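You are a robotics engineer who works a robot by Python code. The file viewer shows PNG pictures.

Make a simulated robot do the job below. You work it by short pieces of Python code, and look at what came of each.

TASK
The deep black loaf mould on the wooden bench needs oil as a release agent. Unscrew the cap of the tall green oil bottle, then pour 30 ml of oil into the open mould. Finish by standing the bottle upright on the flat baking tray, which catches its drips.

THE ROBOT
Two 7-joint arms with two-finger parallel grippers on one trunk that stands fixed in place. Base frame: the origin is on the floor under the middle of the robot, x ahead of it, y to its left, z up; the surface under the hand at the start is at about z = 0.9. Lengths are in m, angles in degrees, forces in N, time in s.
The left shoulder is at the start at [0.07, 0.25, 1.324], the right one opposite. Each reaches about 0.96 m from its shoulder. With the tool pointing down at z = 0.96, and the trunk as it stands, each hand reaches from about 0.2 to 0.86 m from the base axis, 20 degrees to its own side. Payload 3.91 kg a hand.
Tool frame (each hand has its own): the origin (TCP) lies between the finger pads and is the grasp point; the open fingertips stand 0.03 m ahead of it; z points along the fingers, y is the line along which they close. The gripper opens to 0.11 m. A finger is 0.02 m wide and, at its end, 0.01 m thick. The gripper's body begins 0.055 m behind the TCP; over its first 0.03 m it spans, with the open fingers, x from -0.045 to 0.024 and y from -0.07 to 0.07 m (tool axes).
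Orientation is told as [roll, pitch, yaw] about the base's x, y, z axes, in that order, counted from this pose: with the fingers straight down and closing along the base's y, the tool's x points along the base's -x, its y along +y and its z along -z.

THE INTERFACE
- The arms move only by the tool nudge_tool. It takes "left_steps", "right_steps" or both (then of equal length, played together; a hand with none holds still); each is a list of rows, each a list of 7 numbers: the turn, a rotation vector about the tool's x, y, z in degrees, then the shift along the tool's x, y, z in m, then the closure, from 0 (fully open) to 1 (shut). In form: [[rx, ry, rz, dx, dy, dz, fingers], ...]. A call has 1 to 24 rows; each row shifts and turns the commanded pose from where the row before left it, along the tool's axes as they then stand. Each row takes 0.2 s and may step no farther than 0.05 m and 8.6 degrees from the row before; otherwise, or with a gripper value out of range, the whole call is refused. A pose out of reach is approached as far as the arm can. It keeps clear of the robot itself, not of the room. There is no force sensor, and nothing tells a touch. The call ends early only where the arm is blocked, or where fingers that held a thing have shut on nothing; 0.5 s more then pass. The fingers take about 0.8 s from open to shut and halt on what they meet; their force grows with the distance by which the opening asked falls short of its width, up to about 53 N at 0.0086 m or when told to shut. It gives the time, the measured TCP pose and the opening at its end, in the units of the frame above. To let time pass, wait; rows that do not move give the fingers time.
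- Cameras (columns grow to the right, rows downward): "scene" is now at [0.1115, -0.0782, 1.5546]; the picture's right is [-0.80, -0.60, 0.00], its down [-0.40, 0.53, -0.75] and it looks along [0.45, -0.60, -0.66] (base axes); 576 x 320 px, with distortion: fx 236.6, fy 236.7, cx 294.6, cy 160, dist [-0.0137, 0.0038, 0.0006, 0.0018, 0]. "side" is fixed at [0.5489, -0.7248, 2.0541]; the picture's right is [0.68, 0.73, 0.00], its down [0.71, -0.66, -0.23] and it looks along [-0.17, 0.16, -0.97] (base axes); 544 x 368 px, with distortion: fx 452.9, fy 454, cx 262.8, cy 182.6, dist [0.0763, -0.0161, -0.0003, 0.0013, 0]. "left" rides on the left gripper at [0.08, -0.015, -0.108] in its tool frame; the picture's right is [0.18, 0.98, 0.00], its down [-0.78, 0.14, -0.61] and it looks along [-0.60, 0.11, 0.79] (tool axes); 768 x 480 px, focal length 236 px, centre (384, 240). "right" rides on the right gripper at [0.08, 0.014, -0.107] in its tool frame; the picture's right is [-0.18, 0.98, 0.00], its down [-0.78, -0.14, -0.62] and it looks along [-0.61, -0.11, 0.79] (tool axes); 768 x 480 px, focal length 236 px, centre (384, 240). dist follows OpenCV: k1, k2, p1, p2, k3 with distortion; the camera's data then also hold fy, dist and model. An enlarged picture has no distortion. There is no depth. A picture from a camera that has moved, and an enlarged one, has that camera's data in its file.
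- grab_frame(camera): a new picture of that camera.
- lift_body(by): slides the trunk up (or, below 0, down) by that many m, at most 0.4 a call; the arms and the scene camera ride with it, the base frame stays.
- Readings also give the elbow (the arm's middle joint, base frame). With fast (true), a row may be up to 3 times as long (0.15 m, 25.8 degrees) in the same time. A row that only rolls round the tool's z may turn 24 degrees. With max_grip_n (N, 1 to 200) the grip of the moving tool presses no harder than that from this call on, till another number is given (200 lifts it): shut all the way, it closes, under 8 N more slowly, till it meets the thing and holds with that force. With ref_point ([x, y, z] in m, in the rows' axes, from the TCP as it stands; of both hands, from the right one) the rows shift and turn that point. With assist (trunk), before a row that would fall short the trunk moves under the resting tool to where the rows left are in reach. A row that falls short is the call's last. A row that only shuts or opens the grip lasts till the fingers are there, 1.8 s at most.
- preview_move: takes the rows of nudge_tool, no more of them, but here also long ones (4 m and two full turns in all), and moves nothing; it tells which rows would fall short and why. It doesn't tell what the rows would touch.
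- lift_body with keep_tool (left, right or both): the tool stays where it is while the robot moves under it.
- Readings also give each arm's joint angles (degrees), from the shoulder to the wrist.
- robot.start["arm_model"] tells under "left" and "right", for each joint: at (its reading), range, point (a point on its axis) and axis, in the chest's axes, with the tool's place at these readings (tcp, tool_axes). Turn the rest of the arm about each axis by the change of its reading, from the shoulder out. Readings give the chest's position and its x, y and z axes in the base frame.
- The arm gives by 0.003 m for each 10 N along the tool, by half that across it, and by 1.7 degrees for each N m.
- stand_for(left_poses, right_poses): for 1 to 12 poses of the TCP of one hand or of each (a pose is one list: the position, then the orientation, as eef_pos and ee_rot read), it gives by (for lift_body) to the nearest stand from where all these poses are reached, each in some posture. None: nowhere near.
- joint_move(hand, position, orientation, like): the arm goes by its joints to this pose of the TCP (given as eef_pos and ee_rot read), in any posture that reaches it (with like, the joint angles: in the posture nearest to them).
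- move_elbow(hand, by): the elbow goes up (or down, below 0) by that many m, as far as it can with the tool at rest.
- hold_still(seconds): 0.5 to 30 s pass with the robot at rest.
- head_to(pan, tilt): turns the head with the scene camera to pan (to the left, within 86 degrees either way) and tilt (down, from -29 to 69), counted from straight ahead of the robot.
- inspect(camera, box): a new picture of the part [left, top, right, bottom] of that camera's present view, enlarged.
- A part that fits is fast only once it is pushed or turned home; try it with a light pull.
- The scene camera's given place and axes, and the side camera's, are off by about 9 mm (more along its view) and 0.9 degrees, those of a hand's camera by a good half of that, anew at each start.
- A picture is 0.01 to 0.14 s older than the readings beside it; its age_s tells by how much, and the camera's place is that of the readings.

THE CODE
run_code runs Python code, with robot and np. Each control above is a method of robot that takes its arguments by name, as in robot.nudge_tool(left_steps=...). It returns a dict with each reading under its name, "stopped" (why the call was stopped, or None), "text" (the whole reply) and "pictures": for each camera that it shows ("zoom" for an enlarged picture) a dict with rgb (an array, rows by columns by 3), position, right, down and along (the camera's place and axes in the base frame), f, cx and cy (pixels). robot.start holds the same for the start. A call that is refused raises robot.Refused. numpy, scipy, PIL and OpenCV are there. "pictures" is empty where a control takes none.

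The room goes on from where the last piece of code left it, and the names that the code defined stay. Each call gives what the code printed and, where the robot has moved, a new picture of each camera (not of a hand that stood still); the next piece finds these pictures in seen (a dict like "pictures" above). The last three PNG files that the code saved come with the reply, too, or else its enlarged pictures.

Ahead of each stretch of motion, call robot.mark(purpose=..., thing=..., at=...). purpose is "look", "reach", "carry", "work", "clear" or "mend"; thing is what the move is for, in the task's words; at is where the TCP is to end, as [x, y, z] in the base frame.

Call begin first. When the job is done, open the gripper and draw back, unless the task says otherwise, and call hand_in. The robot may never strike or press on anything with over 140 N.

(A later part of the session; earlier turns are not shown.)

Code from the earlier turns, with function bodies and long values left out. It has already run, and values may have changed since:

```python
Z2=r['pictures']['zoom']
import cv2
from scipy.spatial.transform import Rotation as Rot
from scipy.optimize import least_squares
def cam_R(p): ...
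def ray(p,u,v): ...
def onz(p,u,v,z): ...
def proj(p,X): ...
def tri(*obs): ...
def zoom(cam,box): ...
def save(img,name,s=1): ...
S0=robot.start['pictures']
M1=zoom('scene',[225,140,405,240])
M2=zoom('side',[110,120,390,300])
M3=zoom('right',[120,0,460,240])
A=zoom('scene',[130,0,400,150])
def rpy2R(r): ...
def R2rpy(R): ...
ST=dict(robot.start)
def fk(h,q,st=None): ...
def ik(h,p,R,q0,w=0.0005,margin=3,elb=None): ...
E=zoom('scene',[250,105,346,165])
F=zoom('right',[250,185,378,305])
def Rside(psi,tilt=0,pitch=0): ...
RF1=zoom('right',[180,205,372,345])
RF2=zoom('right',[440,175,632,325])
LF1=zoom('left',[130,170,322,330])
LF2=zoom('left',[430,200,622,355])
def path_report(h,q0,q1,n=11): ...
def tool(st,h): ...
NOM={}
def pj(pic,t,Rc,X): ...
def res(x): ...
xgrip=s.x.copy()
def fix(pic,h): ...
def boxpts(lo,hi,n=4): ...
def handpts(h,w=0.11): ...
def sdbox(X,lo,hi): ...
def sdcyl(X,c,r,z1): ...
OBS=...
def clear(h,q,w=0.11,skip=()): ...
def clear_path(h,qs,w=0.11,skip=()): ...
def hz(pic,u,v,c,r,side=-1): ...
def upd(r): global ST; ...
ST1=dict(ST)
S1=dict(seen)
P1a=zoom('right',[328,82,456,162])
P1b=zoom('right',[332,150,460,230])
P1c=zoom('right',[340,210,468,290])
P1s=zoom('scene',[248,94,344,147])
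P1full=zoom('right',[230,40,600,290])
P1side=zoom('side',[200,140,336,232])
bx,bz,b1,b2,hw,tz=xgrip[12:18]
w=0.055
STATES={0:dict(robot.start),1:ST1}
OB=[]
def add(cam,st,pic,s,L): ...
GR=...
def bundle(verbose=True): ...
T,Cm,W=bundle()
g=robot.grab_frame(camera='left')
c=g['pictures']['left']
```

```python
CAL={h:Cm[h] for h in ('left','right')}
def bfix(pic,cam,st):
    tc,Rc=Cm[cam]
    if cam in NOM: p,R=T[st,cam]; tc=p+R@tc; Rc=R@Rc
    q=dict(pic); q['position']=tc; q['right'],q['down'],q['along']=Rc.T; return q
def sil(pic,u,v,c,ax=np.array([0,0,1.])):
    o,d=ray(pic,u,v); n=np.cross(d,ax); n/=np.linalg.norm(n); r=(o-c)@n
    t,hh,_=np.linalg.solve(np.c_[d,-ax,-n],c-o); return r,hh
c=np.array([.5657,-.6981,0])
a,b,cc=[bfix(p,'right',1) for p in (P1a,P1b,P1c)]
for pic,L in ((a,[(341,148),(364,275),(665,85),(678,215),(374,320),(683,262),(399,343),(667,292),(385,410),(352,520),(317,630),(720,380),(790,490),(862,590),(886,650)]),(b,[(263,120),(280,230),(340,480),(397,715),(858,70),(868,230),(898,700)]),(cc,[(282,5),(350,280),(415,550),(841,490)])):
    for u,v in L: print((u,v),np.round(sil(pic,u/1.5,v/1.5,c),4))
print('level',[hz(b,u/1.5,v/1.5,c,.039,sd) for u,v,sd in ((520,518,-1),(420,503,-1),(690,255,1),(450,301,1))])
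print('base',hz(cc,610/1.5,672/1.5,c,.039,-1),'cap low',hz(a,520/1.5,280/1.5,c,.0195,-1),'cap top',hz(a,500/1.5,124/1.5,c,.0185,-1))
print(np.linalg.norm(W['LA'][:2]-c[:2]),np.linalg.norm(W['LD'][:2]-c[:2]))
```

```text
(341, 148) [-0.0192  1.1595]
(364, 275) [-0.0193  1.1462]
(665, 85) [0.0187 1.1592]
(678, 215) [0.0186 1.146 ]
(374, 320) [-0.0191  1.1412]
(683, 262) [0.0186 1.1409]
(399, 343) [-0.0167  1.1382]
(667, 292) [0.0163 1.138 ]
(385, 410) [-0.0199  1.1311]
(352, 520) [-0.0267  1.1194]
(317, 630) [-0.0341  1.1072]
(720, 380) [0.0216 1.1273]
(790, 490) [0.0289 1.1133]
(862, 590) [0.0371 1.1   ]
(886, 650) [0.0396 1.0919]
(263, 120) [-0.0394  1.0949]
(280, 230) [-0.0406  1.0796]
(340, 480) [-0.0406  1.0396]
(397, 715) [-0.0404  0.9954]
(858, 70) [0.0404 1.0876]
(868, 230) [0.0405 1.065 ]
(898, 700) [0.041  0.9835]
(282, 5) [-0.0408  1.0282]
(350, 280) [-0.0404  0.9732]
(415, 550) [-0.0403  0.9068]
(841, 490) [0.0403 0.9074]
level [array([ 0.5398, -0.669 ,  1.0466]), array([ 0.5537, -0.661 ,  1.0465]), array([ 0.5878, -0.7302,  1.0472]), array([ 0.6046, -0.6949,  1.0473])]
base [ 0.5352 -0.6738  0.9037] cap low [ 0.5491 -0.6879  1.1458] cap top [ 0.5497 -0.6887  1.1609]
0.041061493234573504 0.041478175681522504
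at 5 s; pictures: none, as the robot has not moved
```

```python
from scipy.spatial.transform import Slerp
from math import comb
CMD={'right':(np.array([0.41,-0.60,1.11]),Rside(-30)),'left':(np.array([0.6184,-0.0147,1.3535]),rpy2R([0,0,0]))}
GRIP={'right':0.,'left':0.}
def ease(n,k=1.):
    s=np.arange(1,n+1)/n; return (1-k)*s+k*(3*s**2-2*s**3)
def bez(P,s): 
    P=np.array(P,float);n=len(P)-1; return sum(comb(n,i)*(1-s)**(n-i)*s**i*P[i] for i in range(n+1))
def curve(h,ctrl,R1,n,k=1.):
    p0,Ra=CMD[h]; sl=Slerp([0,1],Rot.from_matrix([Ra,R1]))
    return [(bez([p0]+list(ctrl),s),sl(min(s,1)).as_matrix()) for s in ease(n,k)]
def mkrows(h,poses,g=None):
    p,R=CMD[h];rows=[]
    g=GRIP[h] if g is None else g
    g=np.broadcast_to(g,len(poses))
    for (p1,R1),gi in zip(poses,g):
        rows.append([float(a) for a in np.r_[Rot.from_matrix(R.T@R1).as_rotvec(degrees=True),R.T@(p1-p),gi]]); p,R=p1,R1
    return rows
def brief(r):
    print('t',r.get('clock'),'stopped',r['stopped'])
    for h in ('left','right'):
        p,R=tool(r,h); print(h,p,'dp',(p-CMD[h][0]).round(4),'dR',Rot.from_matrix(CMD[h][1].T@R).as_rotvec(degrees=True).round(2),'w',r[h+'_gripper_width'],r[h+'_joint angles'],r[h+'_elbow'])
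def go(right=None,left=None,gr=None,gl=None,quiet=False,**kw):
    a={}
    if right is not None: a['right_steps']=mkrows('right',right,gr)
    if left is not None: a['left_steps']=mkrows('left',left,gl)
    r=upd(robot.nudge_tool(**a,**kw))
    for h,P in (('right',right),('left',left)):
        if P is not None: CMD[h]=(np.array(P[-1][0]),np.array(P[-1][1])); GRIP[h]=a[h+'_steps'][-1][6]
    if not quiet or r['stopped']: brief(r)
    return r
def simq(h,poses):
    q=np.array(ST[h+'_joint angles'],float);Q=[]
    for p,R in poses:
        q,e=ik(h,p,R,q,margin=0.2);Q.append(q)
        if e>0.2: print('ik err',e,p)
    return Q
def prev(h,poses,w=0.11,skip=(),**kw):
    rows=np.array(mkrows(h,poses)); print('max turn',np.linalg.norm(rows[:,:3],axis=1).max().round(1),'max step',np.linalg.norm(rows[:,3:6],axis=1).max().round(3))
    print(robot.preview_move(**{h+'_steps':rows.tolist()},**kw)['text']); Q=simq(h,poses); print(Q[-1].round(0),clear_path(h,Q,w,skip)); return Q
PG=np.array([.5655,-.698,1.012]);RG=Rside(-25)
P=curve('right',[PG-0.08*RG[:,2]+[0,0,0.015],PG],RG,12)
Q=prev('right',P)
```

```text
max turn 0.6 max step 0.027
every row is in reach
[ 16.  80. -54.  89. -54. -49. -35.] {'bench': 0.047, 'mould': 0.008, 'tray': 0.02, 'jug': 0.05, 'jugh': 0.069, 'pot': 0.127, 'soap': 0.043, 'shelf': 0.116, 'block': 0.248, 'bottle': 0.012, 'lav': 0.219}
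at 5 s; pictures: scene, side
```

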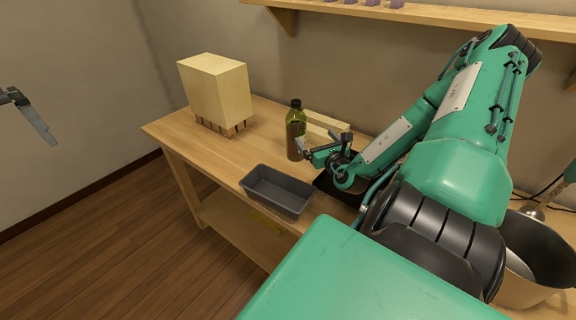

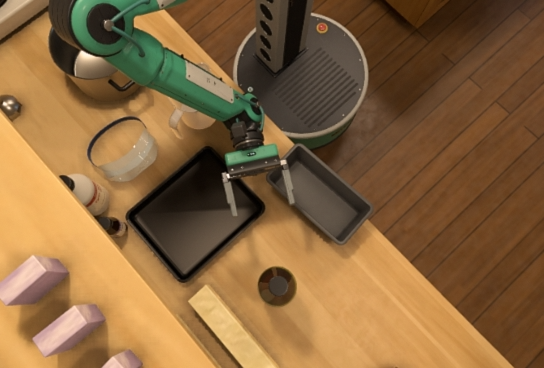

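```python
OBS['mould']=lambda X:sdbox(X,[.35,-.54,.9],[.602,-.398,.973])
P=curve('right',[PG-0.08*RG[:,2]+[0,0,0.03],PG],RG,11)
print(clear_path('right',simq('right',P)))
r=go(right=P)
```

```text
{'bench': 0.047, 'mould': 0.018, 'tray': 0.02, 'jug': 0.051, 'jugh': 0.069, 'pot': 0.126, 'soap': 0.043, 'shelf': 0.116, 'block': 0.248, 'bottle': 0.012, 'lav': 0.218}
t 7.1 stopped None
left [ 0.6183 -0.0148  1.3536] dp [-0.0001 -0.0001  0.0001] dR [ 0.   0.1 -0.1] w 0.1099 [111.9, 10.8, -89.5, 73.1, -70.6, 100.4, -115.7] [0.4374, 0.3025, 1.4728]
right [ 0.566  -0.6981  1.0118] dp [ 0.0005 -0.0001 -0.0002] dR [ 0.1  -0.11  0.28] w 0.1097 [13.7, 80.3, -52.4, 89.4, -54.2, -49.2, -35.2] [0.1013, -0.6446, 1.2466]
at 7 s; pictures: scene, right, side
```

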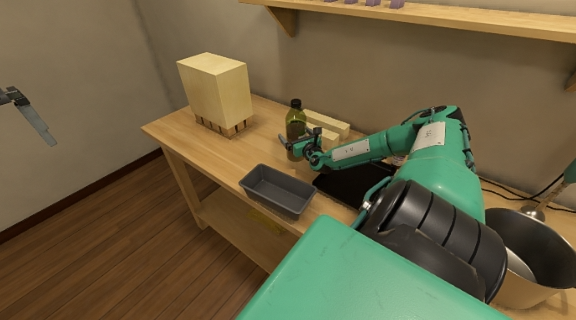

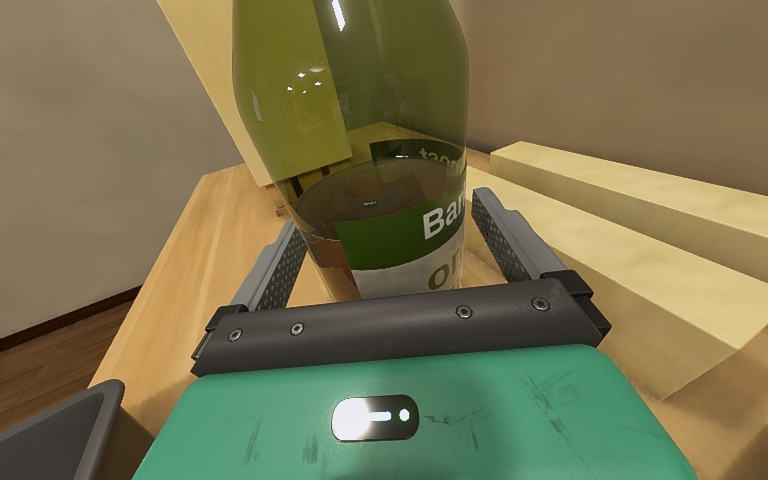

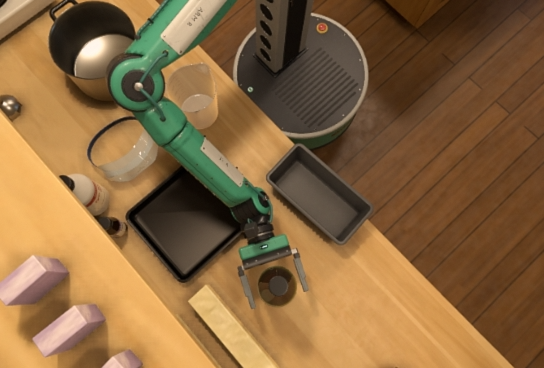

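```python
ST2=dict(ST); S2=dict(seen); STATES[2]=ST2
def mosaic(cam,box,s=6):
    # stitched enlarged picture of a hand camera (pinhole): box in native pixels
    l,t,r_,b_=box; w,h=768//s,480//s; img=np.zeros(((b_-t)*s,(r_-l)*s,3),np.uint8)
    for y in range(t,b_,h):
        for x in range(l,r_,w):
            x0=min(x,768-w);y0=min(y,480-h)
            z=zoom(cam,[x0,y0,x0+w,y0+h]); im=z['rgb'][(y-y0)*s:,(x-x0)*s:]
            hh=min(im.shape[0],(b_-y)*s);ww=min(im.shape[1],(r_-x)*s); img[(y-t)*s:(y-t)*s+hh,(x-l)*s:(x-l)*s+ww]=im[:hh,:ww]
    q=dict(z);q['rgb']=img;q['cx']=(384-l)*s;q['cy']=(240-t)*s;return q
def tfix(pic,h):
    q=dict(pic); q['position']=CAL[h][0]; q['right'],q['down'],q['along']=CAL[h][1].T; return q
P2=mosaic('right',[226,0,482,320],3); P2side=zoom('side',[228,250,328,318])
save(P2,'a.png');save(P2side,'b.png',2)
```

```text
at 7 s; pictures: a.png, b.png
```

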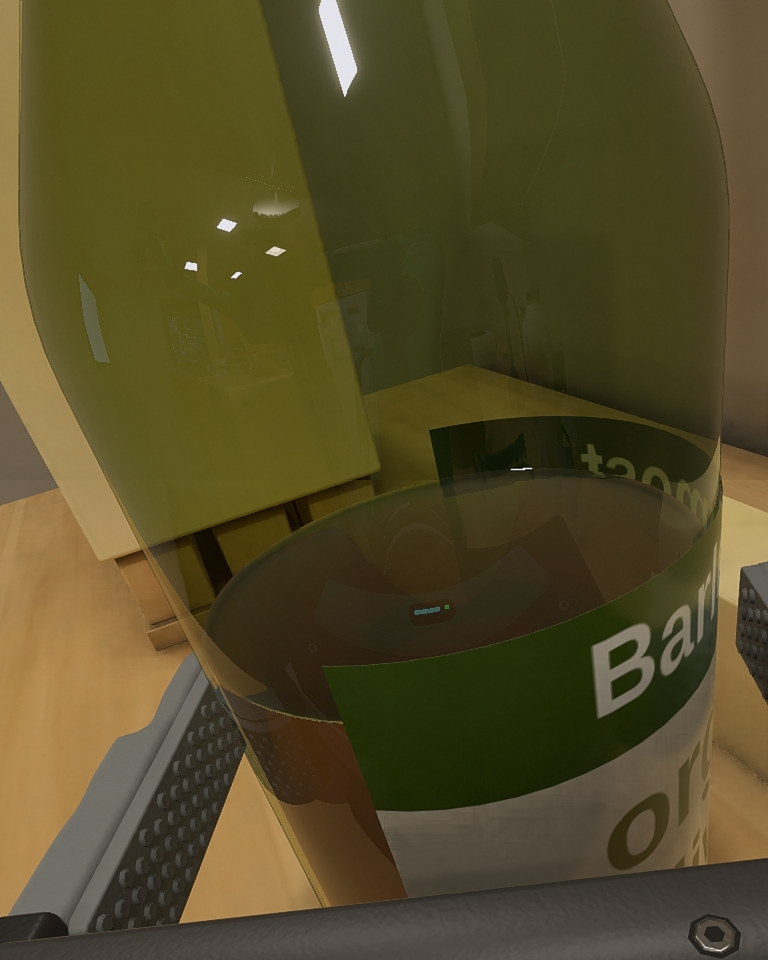

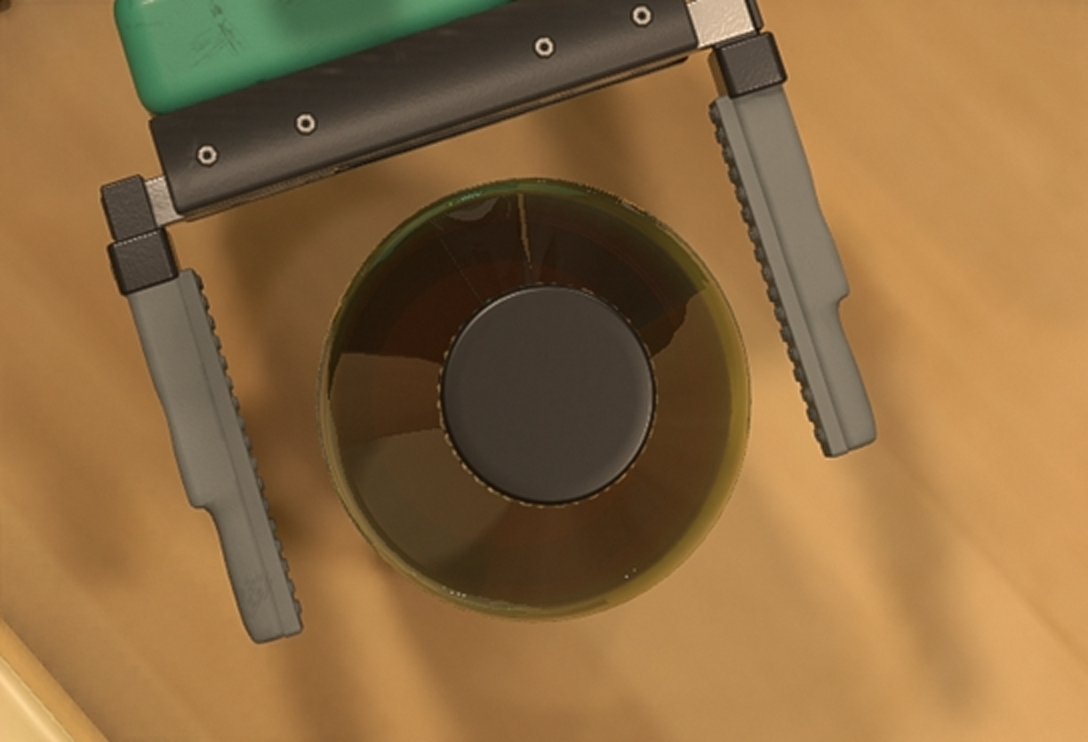

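```python
r=go(right=[CMD['right']],gr=1.0)
ST3=dict(ST)
P3=mosaic('right',[226,0,482,320],6); P3side=zoom('side',[228,250,328,318]); P3s=zoom('scene',[248,94,344,147]); P3s2=zoom('scene',[248,115,344,168])
save(P3,'a.png',0.5);save(P3side,'b.png',2)
```

```text
t 8.2 stopped None
left [ 0.6185 -0.0146  1.3535] dp [0.0001 0.0001 0.    ] dR [ 0.   0.1 -0.1] w 0.1099 [111.9, 10.8, -89.5, 73.1, -70.6, 100.4, -115.7] [0.4374, 0.3025, 1.4728]
right [ 0.5656 -0.6969  1.0117] dp [ 0.0001  0.0011 -0.0003] dR [ 0.3 -0.   0. ] w 0.0806 [13.7, 80.4, -52.4, 89.4, -54.2, -49.1, -35.3] [0.104, -0.6415, 1.2484]
at 8 s; pictures: scene, right, side, a.png, b.png
```

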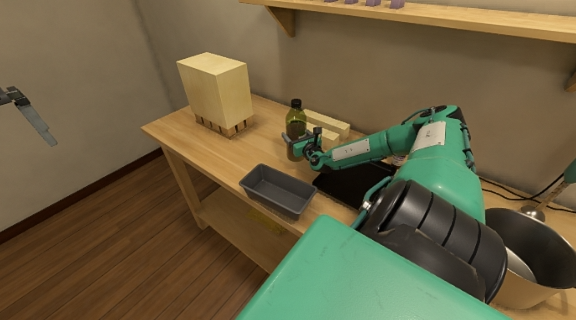

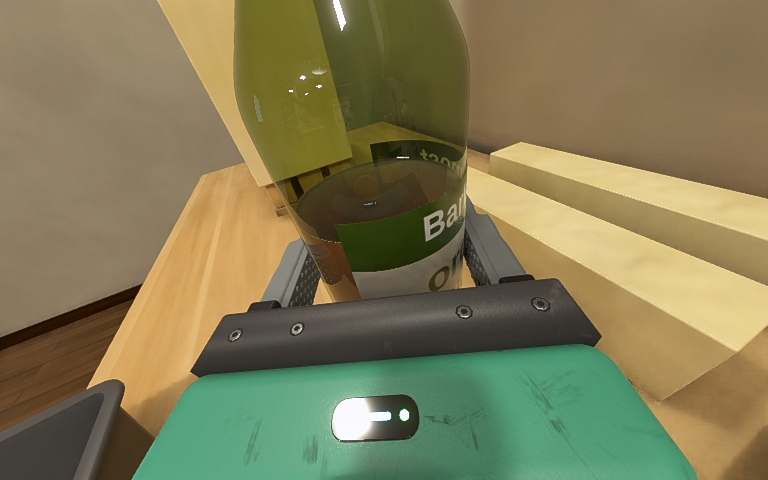

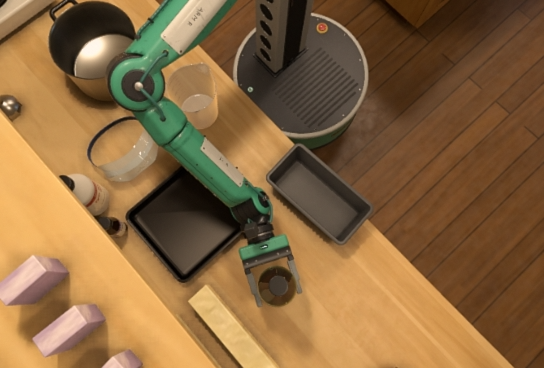

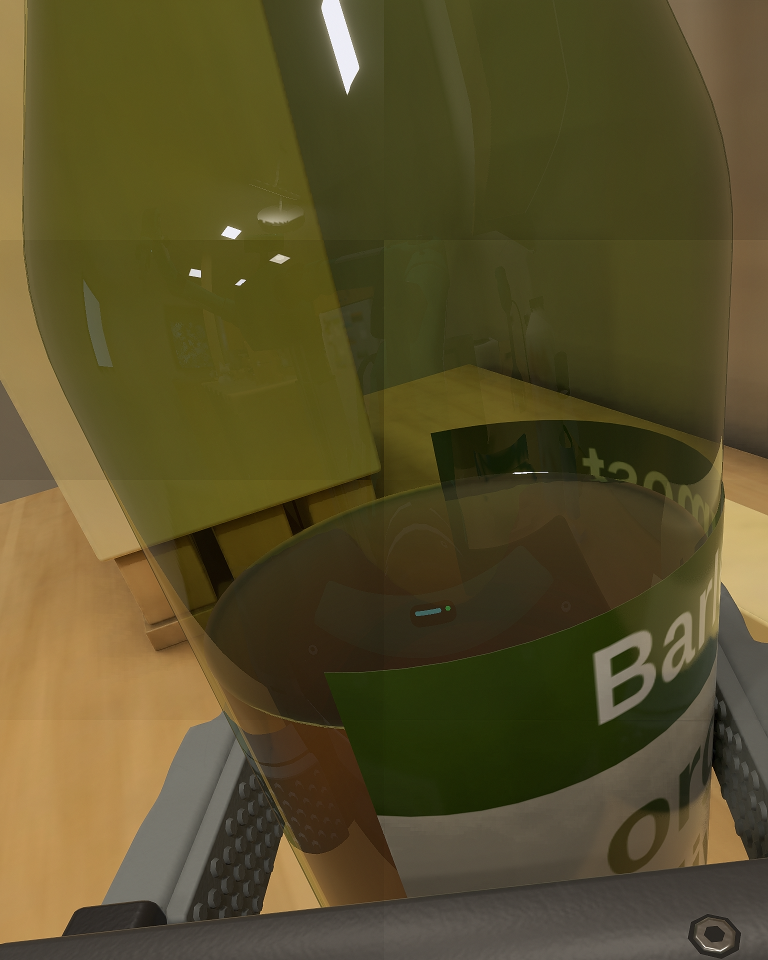

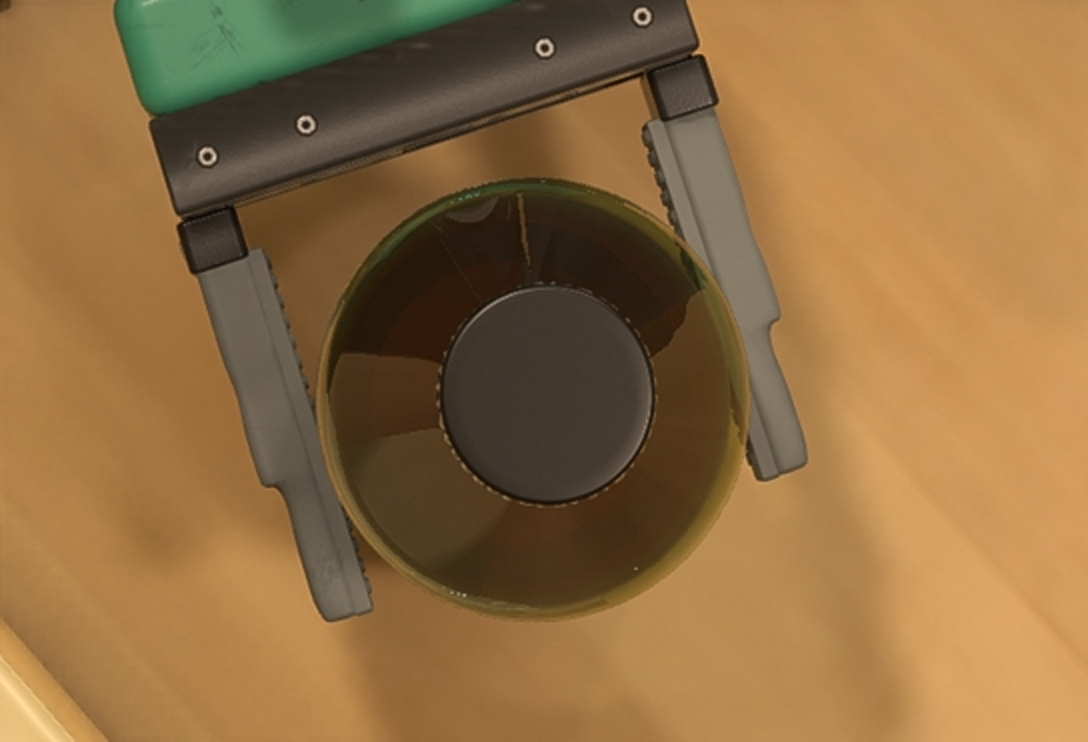

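```python
PU=np.array([0.51,-0.22,1.10]);RU=Rside(20)
PR=curve('right',[PG+[0,0,0.15],[0.54,-0.62,1.15],[0.52,-0.40,1.13],PU],RU,22)
Q=prev('right',PR,w=.081,skip=('bottle',))
def botpts():
    L=[]
    for x,r_ in ((-.111,.0405),(-.06,.0405),(0,.0405),(.04,.0405),(.082,.0405),(.104,.029),(.126,.017),(.13,.019),(.149,.017)):
        a=np.linspace(0,2*np.pi,24,endpoint=False);L.append(np.c_[np.full(24,x),r_*np.cos(a),r_*np.sin(a)])
    return np.vstack(L)
def botclear(P): return {k:round(float(min(f(botpts()@R.T+p).min() for p,R in P)),3) for k,f in OBS.items() if k!='bottle'}
print(botclear(PR))
PL=curve('left',[[0.51,-0.22,1.322]],rpy2R([0,0,-68]),22)
Q=prev('left',PL)
print(robot.preview_move(right_steps=mkrows('right',PR),left_steps=mkrows('left',PL))['text'])
```

```text
max turn 3.1 max step 0.044
every row is in reach
[ 22.  64. -58. 133. -47. -43. -81.] {'bench': 0.05, 'mould': 0.029, 'tray': 0.023, 'jug': 0.029, 'jugh': 0.042, 'pot': 0.111, 'soap': 0.055, 'shelf': 0.117, 'block': 0.254, 'lav': 0.219}
{'bench': -0.0, 'mould': 0.036, 'tray': 0.112, 'jug': 0.343, 'jugh': 0.363, 'pot': 0.52, 'soap': 0.067, 'shelf': 0.204, 'block': 0.264, 'lav': 0.392}
max turn 4.6 max step 0.016
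every row is in reach
[ 109.  -13.  -84.   65.  -74.   99. -167.] {'bench': 0.417, 'mould': 0.349, 'tray': 0.486, 'jug': 0.455, 'jugh': 0.52, 'pot': 0.597, 'soap': 0.636, 'shelf': 0.532, 'block': 0.476, 'bottle': 0.434, 'lav': 0.733}
every row is in reach
at 8 s; pictures: scene, side
```

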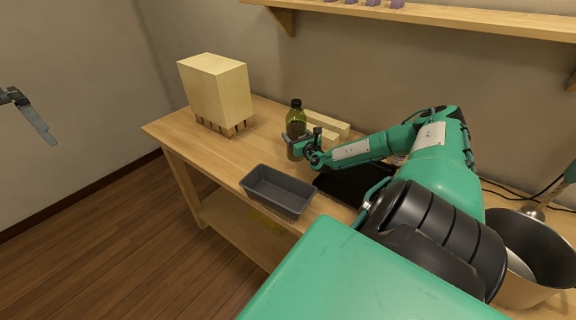

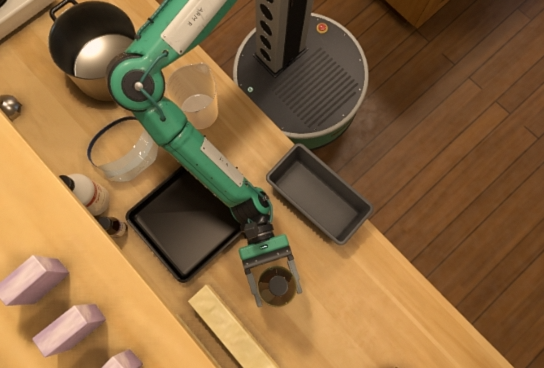

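```python
J=zoom('side',[150,50,260,135]); save(J,'a.png',2)
for z,psi,x in ((1.10,20,.51),(1.14,20,.51),(1.14,5,.51),(1.16,10,.52),(1.14,10,.54)):
    PU=np.array([x,-0.22,z]);RU=Rside(psi)
    PR=curve('right',[PG+[0,0,0.15],[0.54,-0.62,1.15],[0.53,-0.40,z],PU],RU,22)
    Q=simq('right',PR); c_=clear_path('right',Q,.081,('bottle',)); print(z,psi,Q[-1].round(0),fk('right',Q[-1])[2][3],c_['jug'],c_['jugh'])
    print('   L',simq('left',curve('left',[PU+[0,0,.215]],rpy2R([0,0,-66]),10))[-1].round(0))
```

```text
1.1 20 [ 22.  64. -59. 133. -47. -43. -81.] [ 0.1508 -0.6042  1.1522] 0.03 0.043
   L [ 108.  -13.  -84.   66.  -74.   98. -165.]
1.14 20 [ 25.  66. -56. 137. -38. -44. -87.] [ 0.1553 -0.6099  1.1669] 0.049 0.058
   L [ 111.  -14.  -82.   62.  -72.  102. -167.]
1.14 5 [ 25.  57. -57. 139. -37. -65. -96.] [ 0.1771 -0.5773  1.1167] 0.009 0.02
   L [ 111.  -14.  -82.   62.  -72.  102. -167.]
1.16 10 [ 28.  60. -55. 139. -32. -58. -96.] [ 0.1788 -0.5893  1.138 ] 0.031 0.037
   L [ 113.  -15.  -82.   58.  -72.  103. -169.]
1.14 10 [ 28.  58. -57. 134. -34. -56. -94.] [ 0.1847 -0.583   1.1304] 0.025 0.034
   L [ 111.  -16.  -83.   55.  -74.  102. -172.]
at 8 s; pictures: a.png
```

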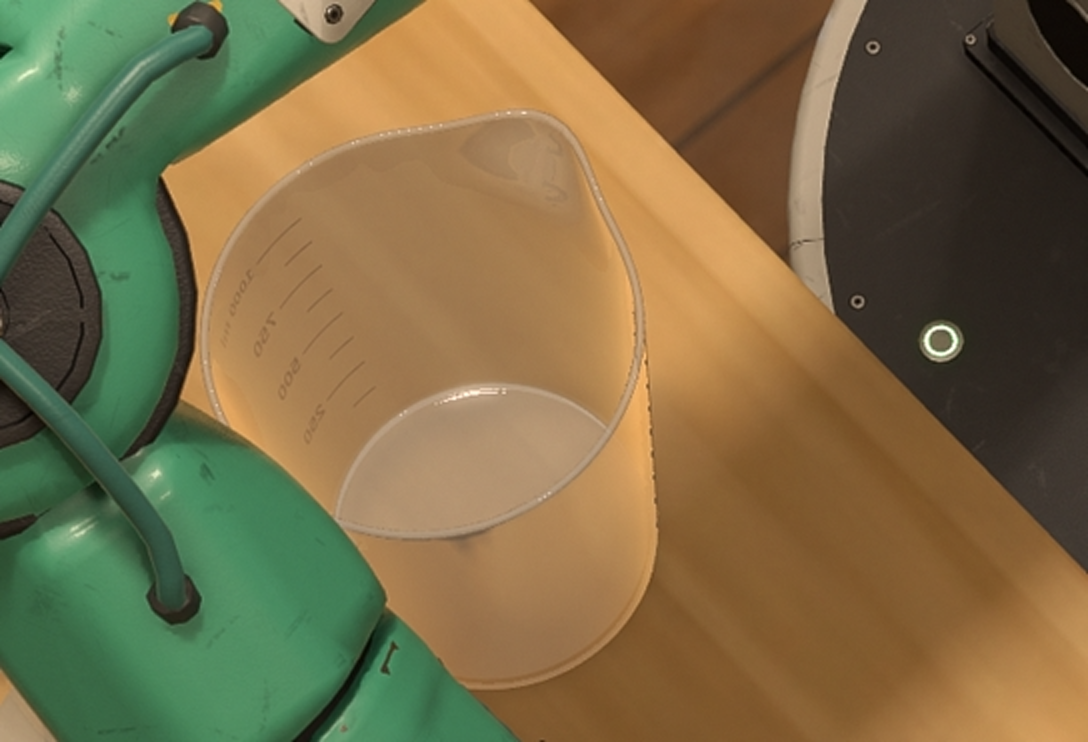

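```python
Jf=bfix(J,'side',0)
print(onz(Jf,495/2,538/2,0.902)); 
for z in (1.02,1.05,1.08,1.11): print(onz(Jf,423/2,337/2,z))
for z,psi,x in ((1.13,30,.50),(1.13,35,.49),(1.13,40,.48),(1.14,35,.48)):
    PU=np.array([x,-0.22,z]);RU=Rside(psi)
    PR=curve('right',[PG+[0,0,0.15],[0.55,-0.62,1.15],[0.53,-0.40,z],PU],RU,23)
    Q=simq('right',PR); c_=clear_path('right',Q,.081,('bottle',)); print(z,psi,Q[-1].round(0),fk('right',Q[-1])[2][3],c_['jug'],c_['jugh'],botclear(PR)['mould'])
    print('   L',simq('left',curve('left',[PU+[0,0,.215]],rpy2R([0,0,-66]),10))[-1].round(0))
```

```text
[ 0.0985 -0.5374  0.902 ]
[ 0.0877 -0.5331  1.02  ]
[ 0.1014 -0.5388  1.05  ]
[ 0.1151 -0.5444  1.08  ]
[ 0.1288 -0.5501  1.11  ]
1.13 30 [ 24.  71. -57. 135. -48. -31. -74.] [ 0.1399 -0.6233  1.1932] 0.064 0.071 0.05
   L [ 111.  -14.  -82.   65.  -73.  101. -164.]
1.13 35 [ 23.  73. -55. 134. -56. -26. -66.] [ 0.1311 -0.6292  1.2065] 0.071 0.071 0.05
   L [ 111.  -13.  -82.   67.  -72.  100. -163.]
1.13 40 [ 21.  75. -53. 134. -67. -20. -54.] [ 0.1226 -0.6335  1.2167] 0.076 0.071 0.05
   L [ 111.  -13.  -82.   69.  -72.  100. -161.]
1.14 35 [ 22.  75. -55. 137. -54. -26. -67.] [ 0.1259 -0.6327  1.2155] 0.078 0.071 0.056
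   L [ 112.  -13.  -81.   68.  -72.  101. -162.]
at 8 s; pictures: none, as the robot has not moved
```

```python
OBS['jug']=lambda X:sdcyl(X,[.099,-.53],.06,1.05)
PU=np.array([0.49,-0.22,1.13]);RU=Rside(35)
PR=curve('right',[PG+[0,0,0.15],[0.55,-0.62,1.15],[0.53,-0.40,1.13],PU],RU,23)
PL=curve('left',[PU+[0,0,.215]],rpy2R([0,0,-70]),23)
robot.mark(purpose="carry",thing="tall green oil bottle, to the left hand for unscrewing",at=PU.tolist())
r=go(right=PR,left=PL,gl=0.42*ease(23))
del OBS['bottle']
```

```text
t 14.1 stopped None
left [ 0.4885 -0.2187  1.3461] dp [-0.0015  0.0013  0.0011] dR [-0.2  0.1 -0.3] w 0.0633 [110.7, -12.7, -81.2, 68.6, -72.6, 100.7, -165.2] [0.4312, 0.1438, 1.4637]
right [ 0.4905 -0.2206  1.1299] dp [ 0.0005 -0.0006 -0.0001] dR [ 0.   -0.14  0.14] w 0.0806 [21.9, 73.5, -54.7, 135.2, -54.6, -25.8, -67.1] [0.1298, -0.6298, 1.2087]
at 14 s; pictures: scene, right, left, side
```

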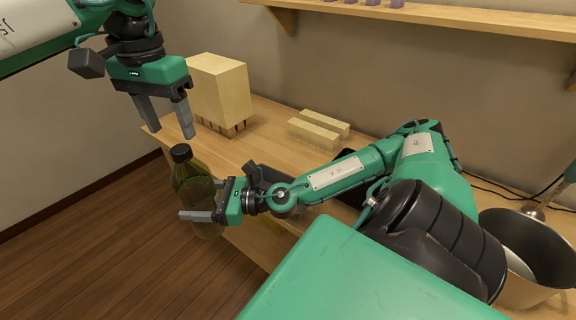

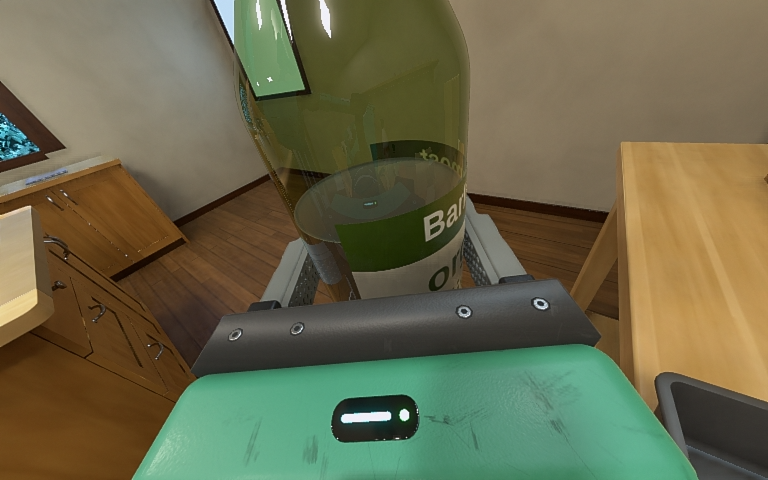

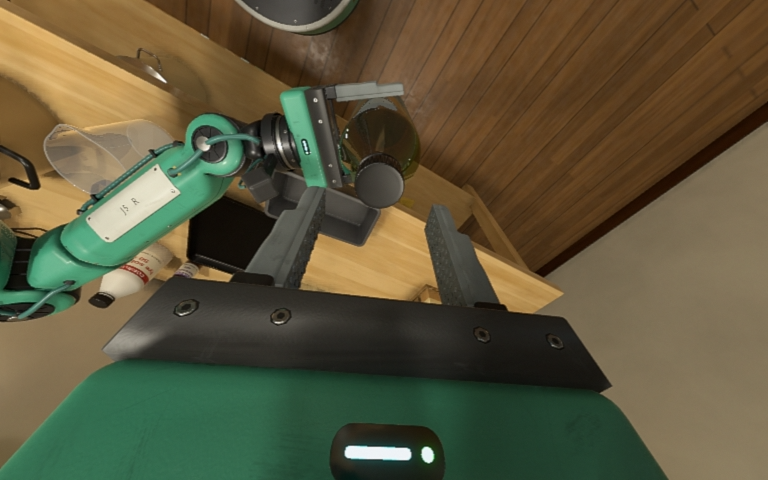

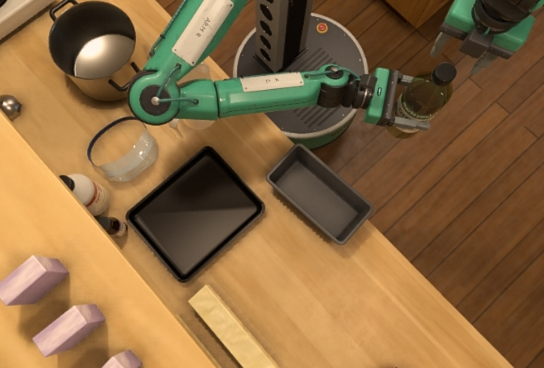

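```python
ST4=dict(ST); STATES[4]=ST4; S4=dict(seen)
P4=mosaic('right',[226,0,482,320],6)
L4=mosaic('left',[230,70,486,230],6); C4=zoom('scene',[120,105,240,172]); C4b=zoom('scene',[160,150,304,230]); D4=zoom('side',[390,25,510,106]); D4b=zoom('side',[310,50,430,131])
save(L4,'a.png');save(np.vstack([C4['rgb'],C4b['rgb']]),'b.png',2);save(np.vstack([D4['rgb'],D4b['rgb']]),'c.png',2)
print(C4['rgb'].shape,D4['rgb'].shape)
```

```text
(320, 576, 3) (371, 544, 3)
at 14 s; pictures: a.png, b.png, c.png
```

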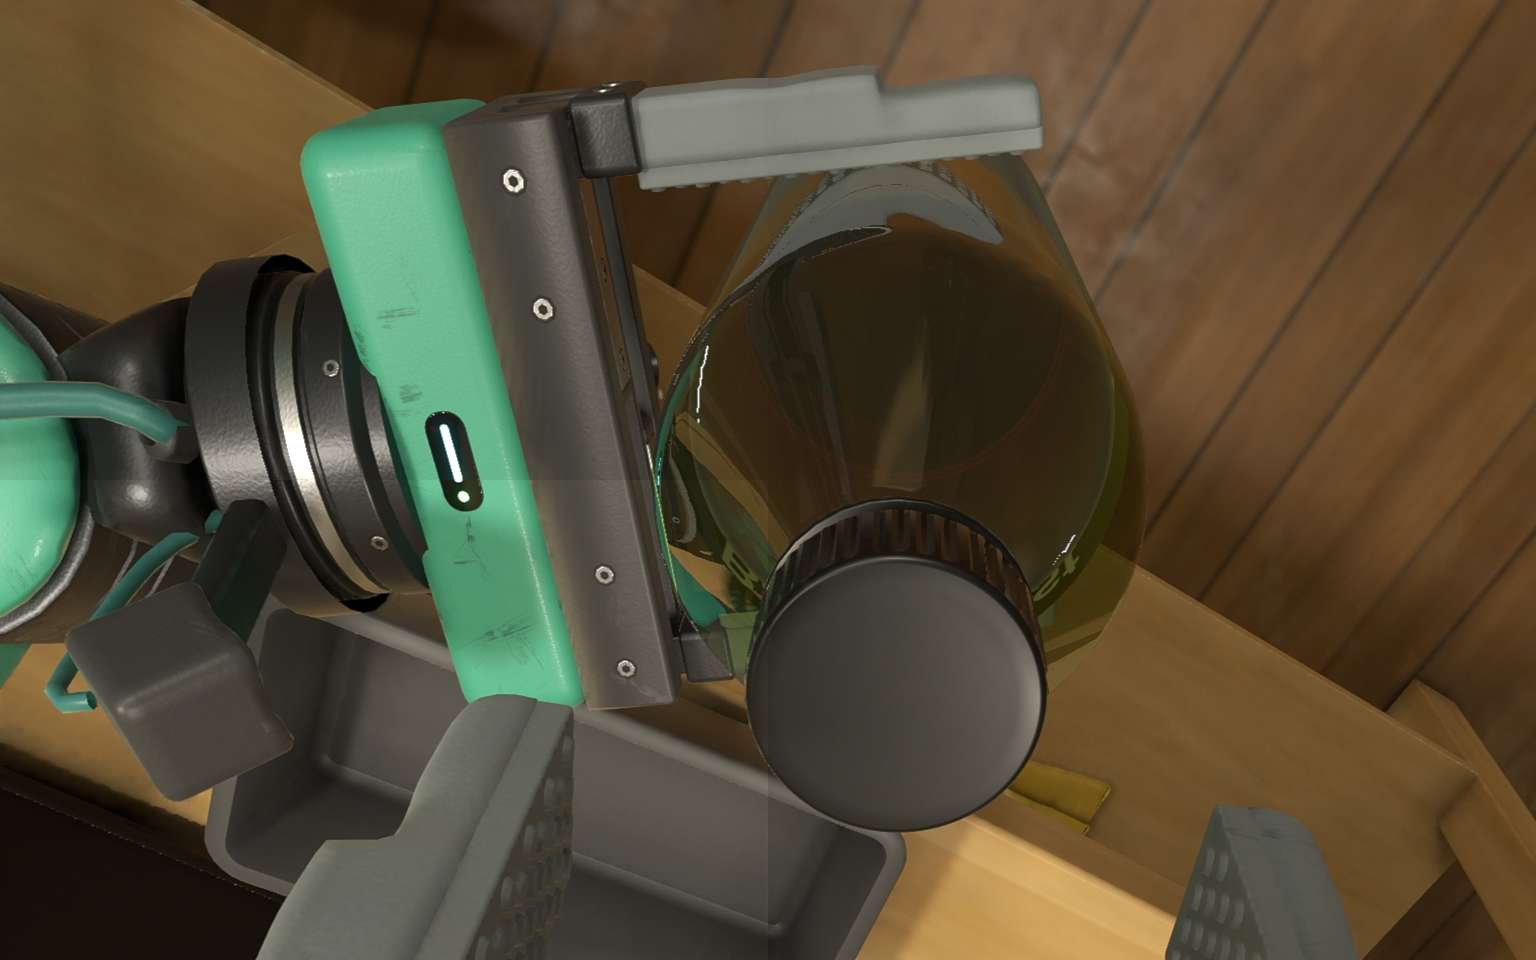

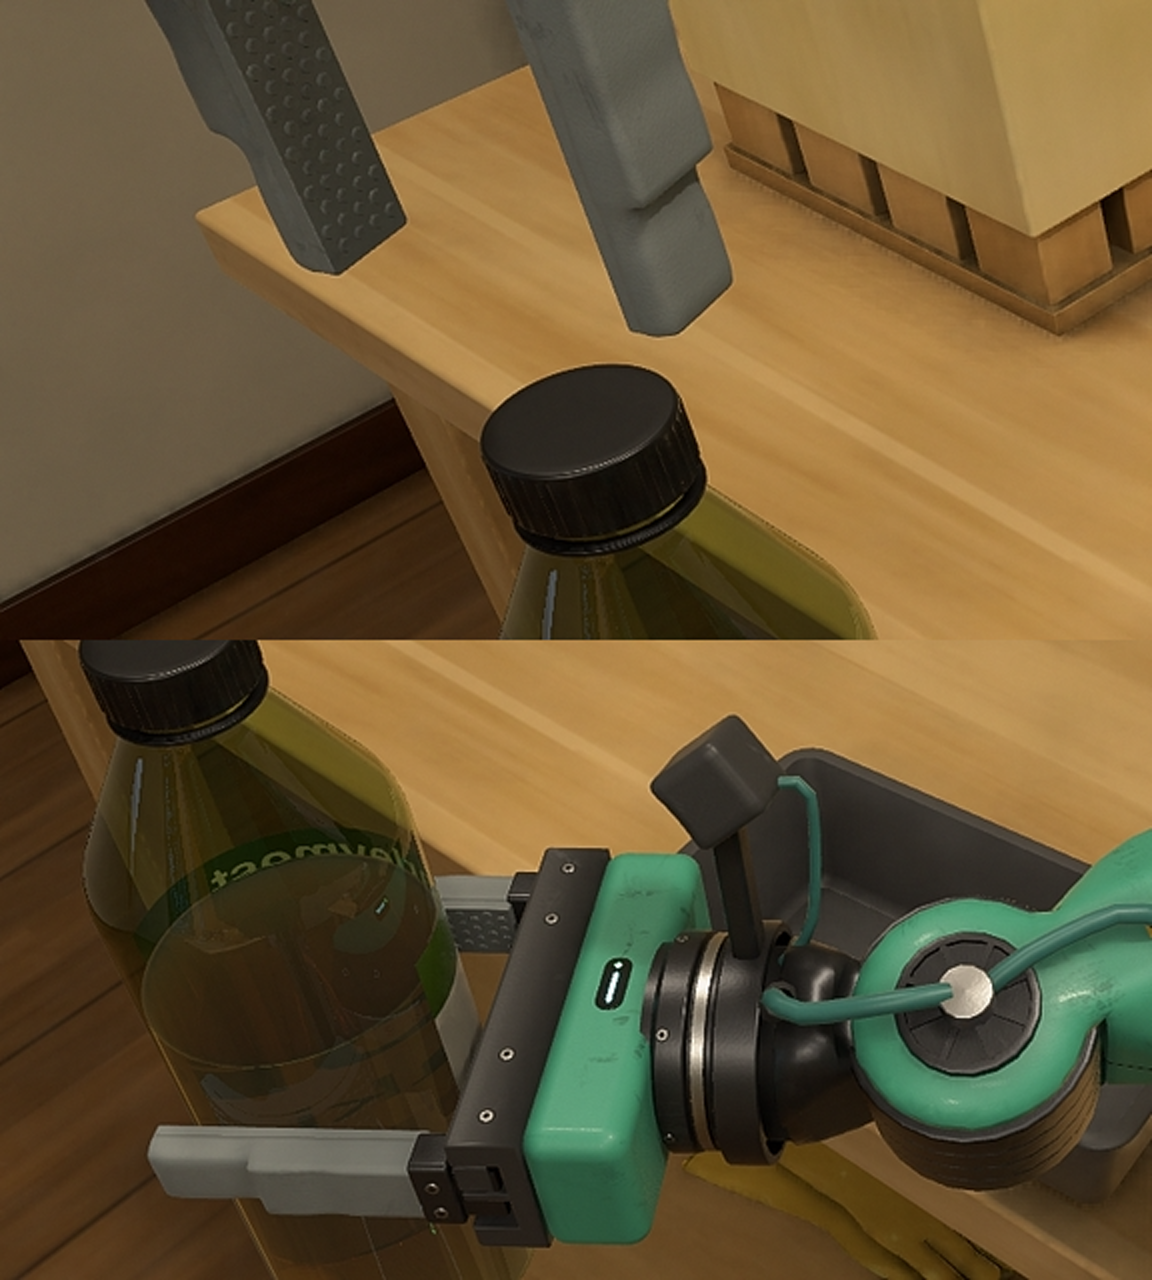

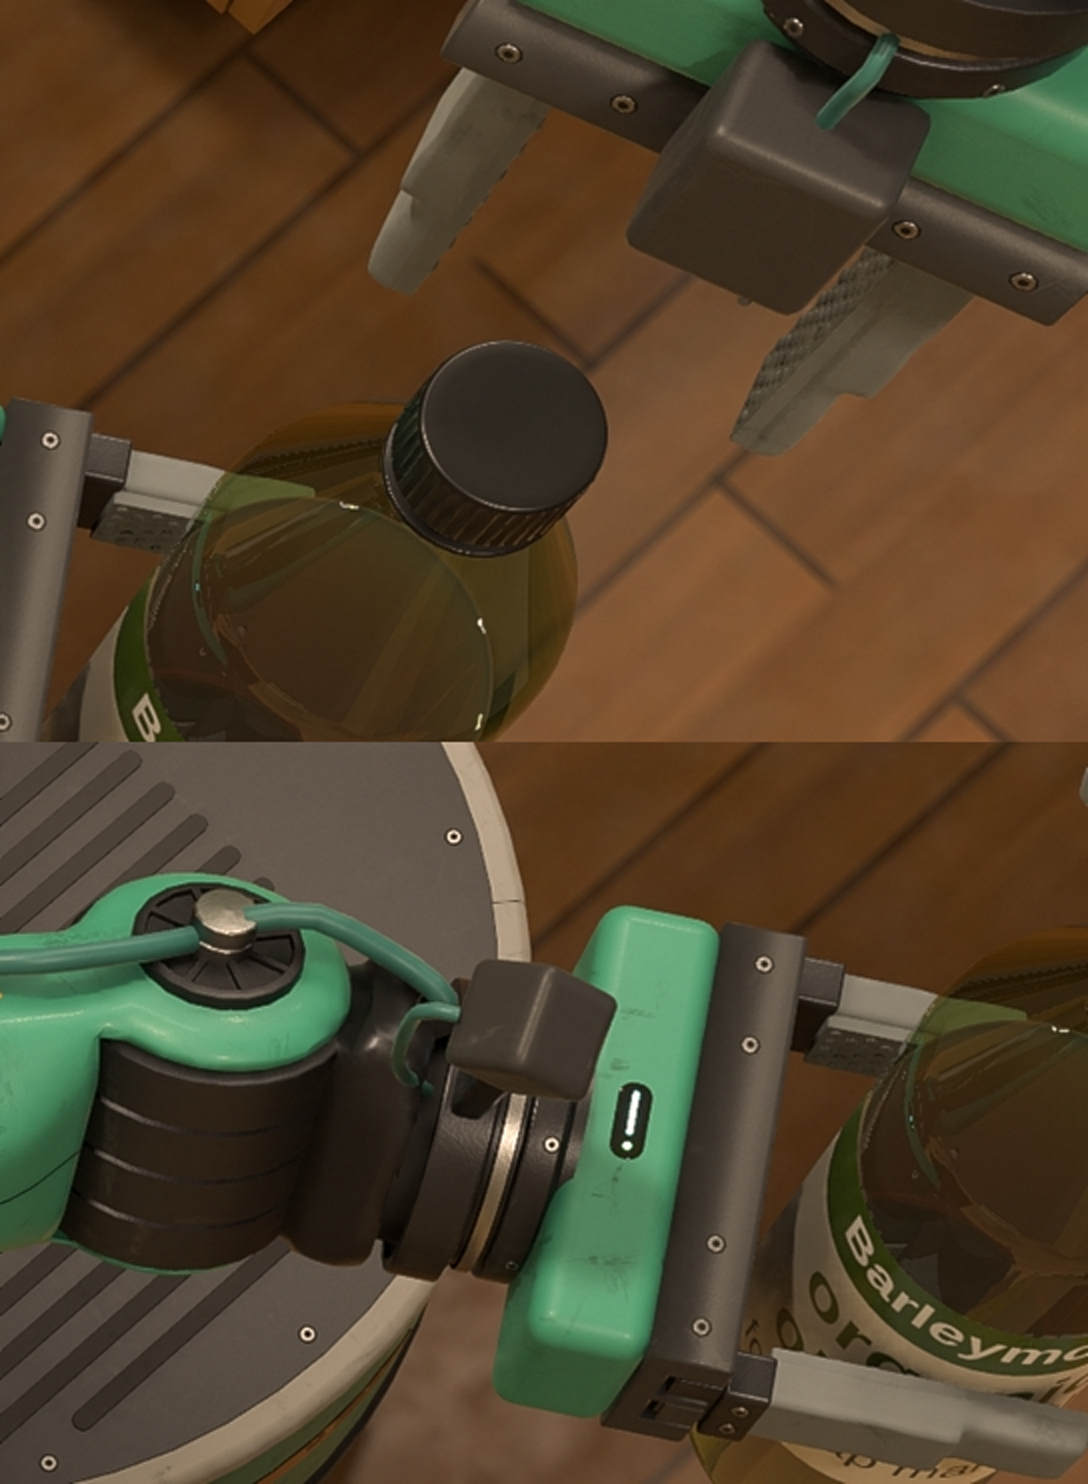

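```python
RB=lambda s,b:('right',[bx,s*b,bz])
add('left',4,L4,1,[(RB(-1,b2),513,180),(RB(-1,b1),542,309),(RB(1,b1),604,575),(RB(1,b2),625,668),('cap4',897,702),(('right',[hw,-.0403,tz]),1042,147)])
add('scene',4,C4,2,[('cap4',581,418),(('left',[hw,.03165,tz]),338,273),(('left',[-hw,.03165,tz]),407,221)])
add('scene',4,C4b,2,[(RB(-1,b2),485,1115-640),(RB(-1,b1),506,1053-640),(RB(1,b1),551,918-640),(RB(1,b2),568,868-640)])
add('side',4,D4,2,[('cap4',514,425)])
add('side',4,D4b,2,[(RB(-1,b2),764,964-742),(RB(-1,b1),750,1044-742),(RB(1,b1),715,1243-742),(RB(1,b2),701,1326-742)])
add('side',2,P2side,2,[(RB(1,b2),207,155),(RB(1,b1),305,123),(RB(-1,b1),544,46),(RB(-1,b2),642,15),('cap',548,395)])
add('right',2,P2,1,[('LA',323,666),('LB',376,810),('LD',429,430)])
T,Cm,W=bundle(); CAL={h:Cm[h] for h in ('left','right')}
for h in ('left','right'):
    p,R=T[4,h]; print(h,R.T@(W['cap4']-p))
print(T[4,'left'][1].T@T[4,'right'][1][:,0])
print(C4['position'])
# slip check
d=cv2.absdiff(P3['rgb'],P4['rgb']); save(np.hstack([P3['rgb'][1280:1700,600:1000],P4['rgb'][1280:1700,600:1000]]),'a.png',1.5)
```

```text
[[ 0.0036 -0.003   0.0039  0.0006 -0.0043 -0.0075]
 [-0.0074  0.0068  0.0105 -0.0012 -0.0013  0.0087]
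 [-0.0101  0.0104 -0.0002 -0.002  -0.0093 -0.0025]
 [-0.001  -0.0004 -0.0117  0.0012 -0.0046  0.008 ]
 [ 0.0003 -0.0001  0.0003 -0.     -0.0055  0.0004]
 [-0.      0.      0.     -0.      0.     -0.    ]
 [ 0.      0.0007 -0.0005  0.0003  0.0019 -0.0005]
 [ 0.      0.      0.     -0.      0.     -0.    ]
 [-0.0002  0.0003  0.0003 -0.0001 -0.0002 -0.0001]
 [ 0.      0.     -0.     -0.     -0.     -0.    ]
 [-0.0007 -0.0007  0.0003 -0.     -0.0001  0.0003]
 [ 0.0004 -0.0003 -0.0014 -0.0008 -0.0005 -0.0001]]
LA [ 0.5363 -0.6718  1.055 ]
LB [ 0.5363 -0.6716  1.0321]
LC [ 0.5359 -0.6714  0.9517]
LD [ 0.6072 -0.7135  1.0548]
bc [ 1.3488 -0.4111  0.8975]
cap [ 0.5673 -0.6985  1.1603]
cap4 [ 0.4908 -0.2207  1.278 ]
f+- [ 0.7055 -0.9654  0.967 ]
f-+ [ 0.4559 -0.9116  0.9666]
f-+b [ 0.4539 -0.9109  0.9041]
f-- [ 0.4562 -0.9655  0.9666]
k1 [ 0.8878 -0.7731  1.2098]
k2 [ 0.8862 -0.609   1.2107]
k3 [ 1.156  -0.6078  1.2109]
k4 [ 0.8881 -0.6091  0.9599]
k5 [ 0.8896 -0.7731  0.9604]
m++ [ 0.5927 -0.4005  0.967 ]
m+- [ 0.6011 -0.52    0.9678]
m-+ [ 0.3533 -0.4209  0.9665]
m-- [ 0.361  -0.5386  0.9683]
mf+- [ 0.5854 -0.5061  0.9016]
n-+ [ 0.4568 -0.8124  0.9661]
n-+b [ 0.4575 -0.8187  0.8968]
n-- [ 0.4567 -0.8665  0.9659]
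rms 0.848366549346027 [('right', 0, 'm++', array([-0.5, -3.7])), ('side', 0, 'mf+-', array([-2.3,  0.1])), ('side', 1, 'g', array([ 0.8, -4. ])), ('side', 1, 'g', array([-0.2, -2.9])), ('left', 0, 'g', array([ 1.2, -2.1])), ('left', 4, 'g', array([-6.2,  3.9]))]
left [-0.0024  0.001   0.0667]
right [ 0.1478 -0.0002  0.0008]
[-0.0009  0.0066 -1.    ]
[ 0.112  -0.079   1.5541]
at 14 s; pictures: a.png
```

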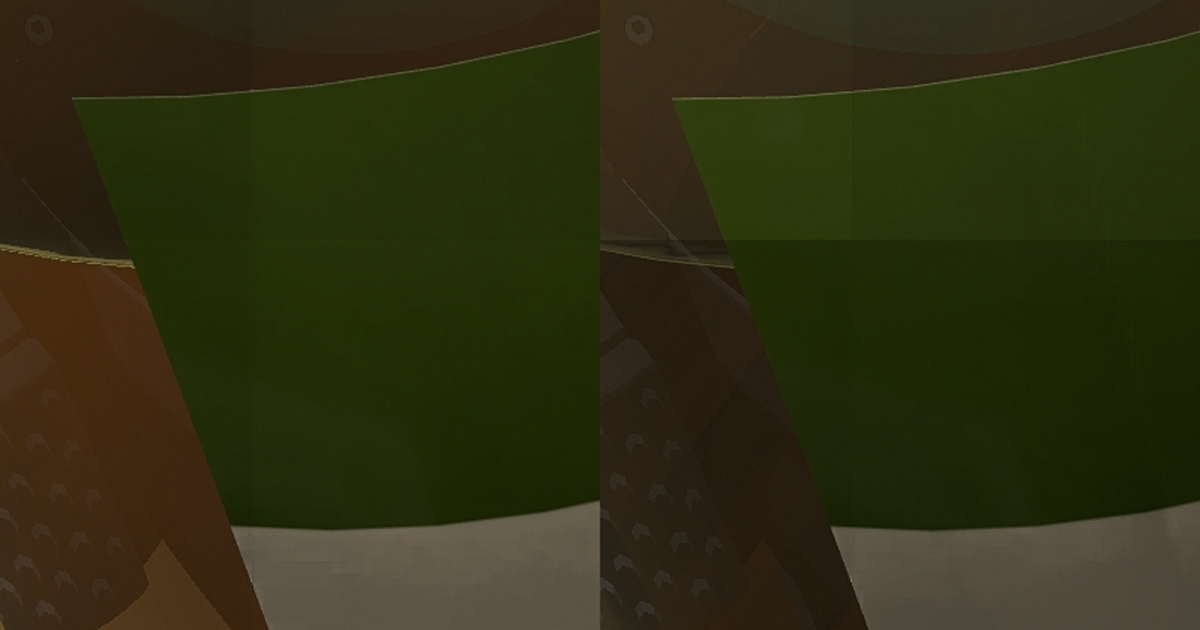

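```python
PC=np.array([0.4913,-0.2211,1.2945])
robot.mark(purpose="reach",thing="cap of the oil bottle",at=PC.tolist())
r=go(left=curve('left',[PC],rpy2R([0,0,-70]),6))
ST5=dict(ST)
L5=mosaic('left',[310,170,438,290],6); C5=zoom('scene',[130,118,238,178]); save(L5,'a.png',1.5); save(C5,'b.png',2)
def overlay(pic,X,col=(255,0,0),img=None):
    img=pic['rgb'].copy() if img is None else img
    for u,v in proj(pic,X): cv2.circle(img,(int(round(u*8)),int(round(v*8))),8,col,-1,cv2.LINE_AA,3)
    return img
def circ(c,r,ax=2,n=60):
    a=np.linspace(0,2*np.pi,n,endpoint=False); X=np.zeros((n,3)); X[:,(ax+1)%3]=r*np.cos(a);X[:,(ax+2)%3]=r*np.sin(a); return X+c
save(overlay(tfix(L5,'left'),np.vstack([circ([0,0,0.018],.019),circ([0,0,0.0315],.019)])),'a.png',1.5)
```

```text
t 15.8 stopped None
left [ 0.4897 -0.2233  1.2949] dp [-0.0016 -0.0022  0.0004] dR [-0.2  0.2 -0.2] w 0.0633 [106.7, -12.2, -84.1, 72.0, -75.3, 97.1, -163.8] [0.4442, 0.1439, 1.4362]
right [ 0.4905 -0.2207  1.1298] dp [ 0.0005 -0.0007 -0.0002] dR [ 0.1  -0.13  0.15] w 0.0806 [21.9, 73.5, -54.7, 135.3, -54.6, -25.8, -67.1] [0.1298, -0.6298, 1.2087]
at 16 s; pictures: scene, right, left, side, b.png, a.png
```

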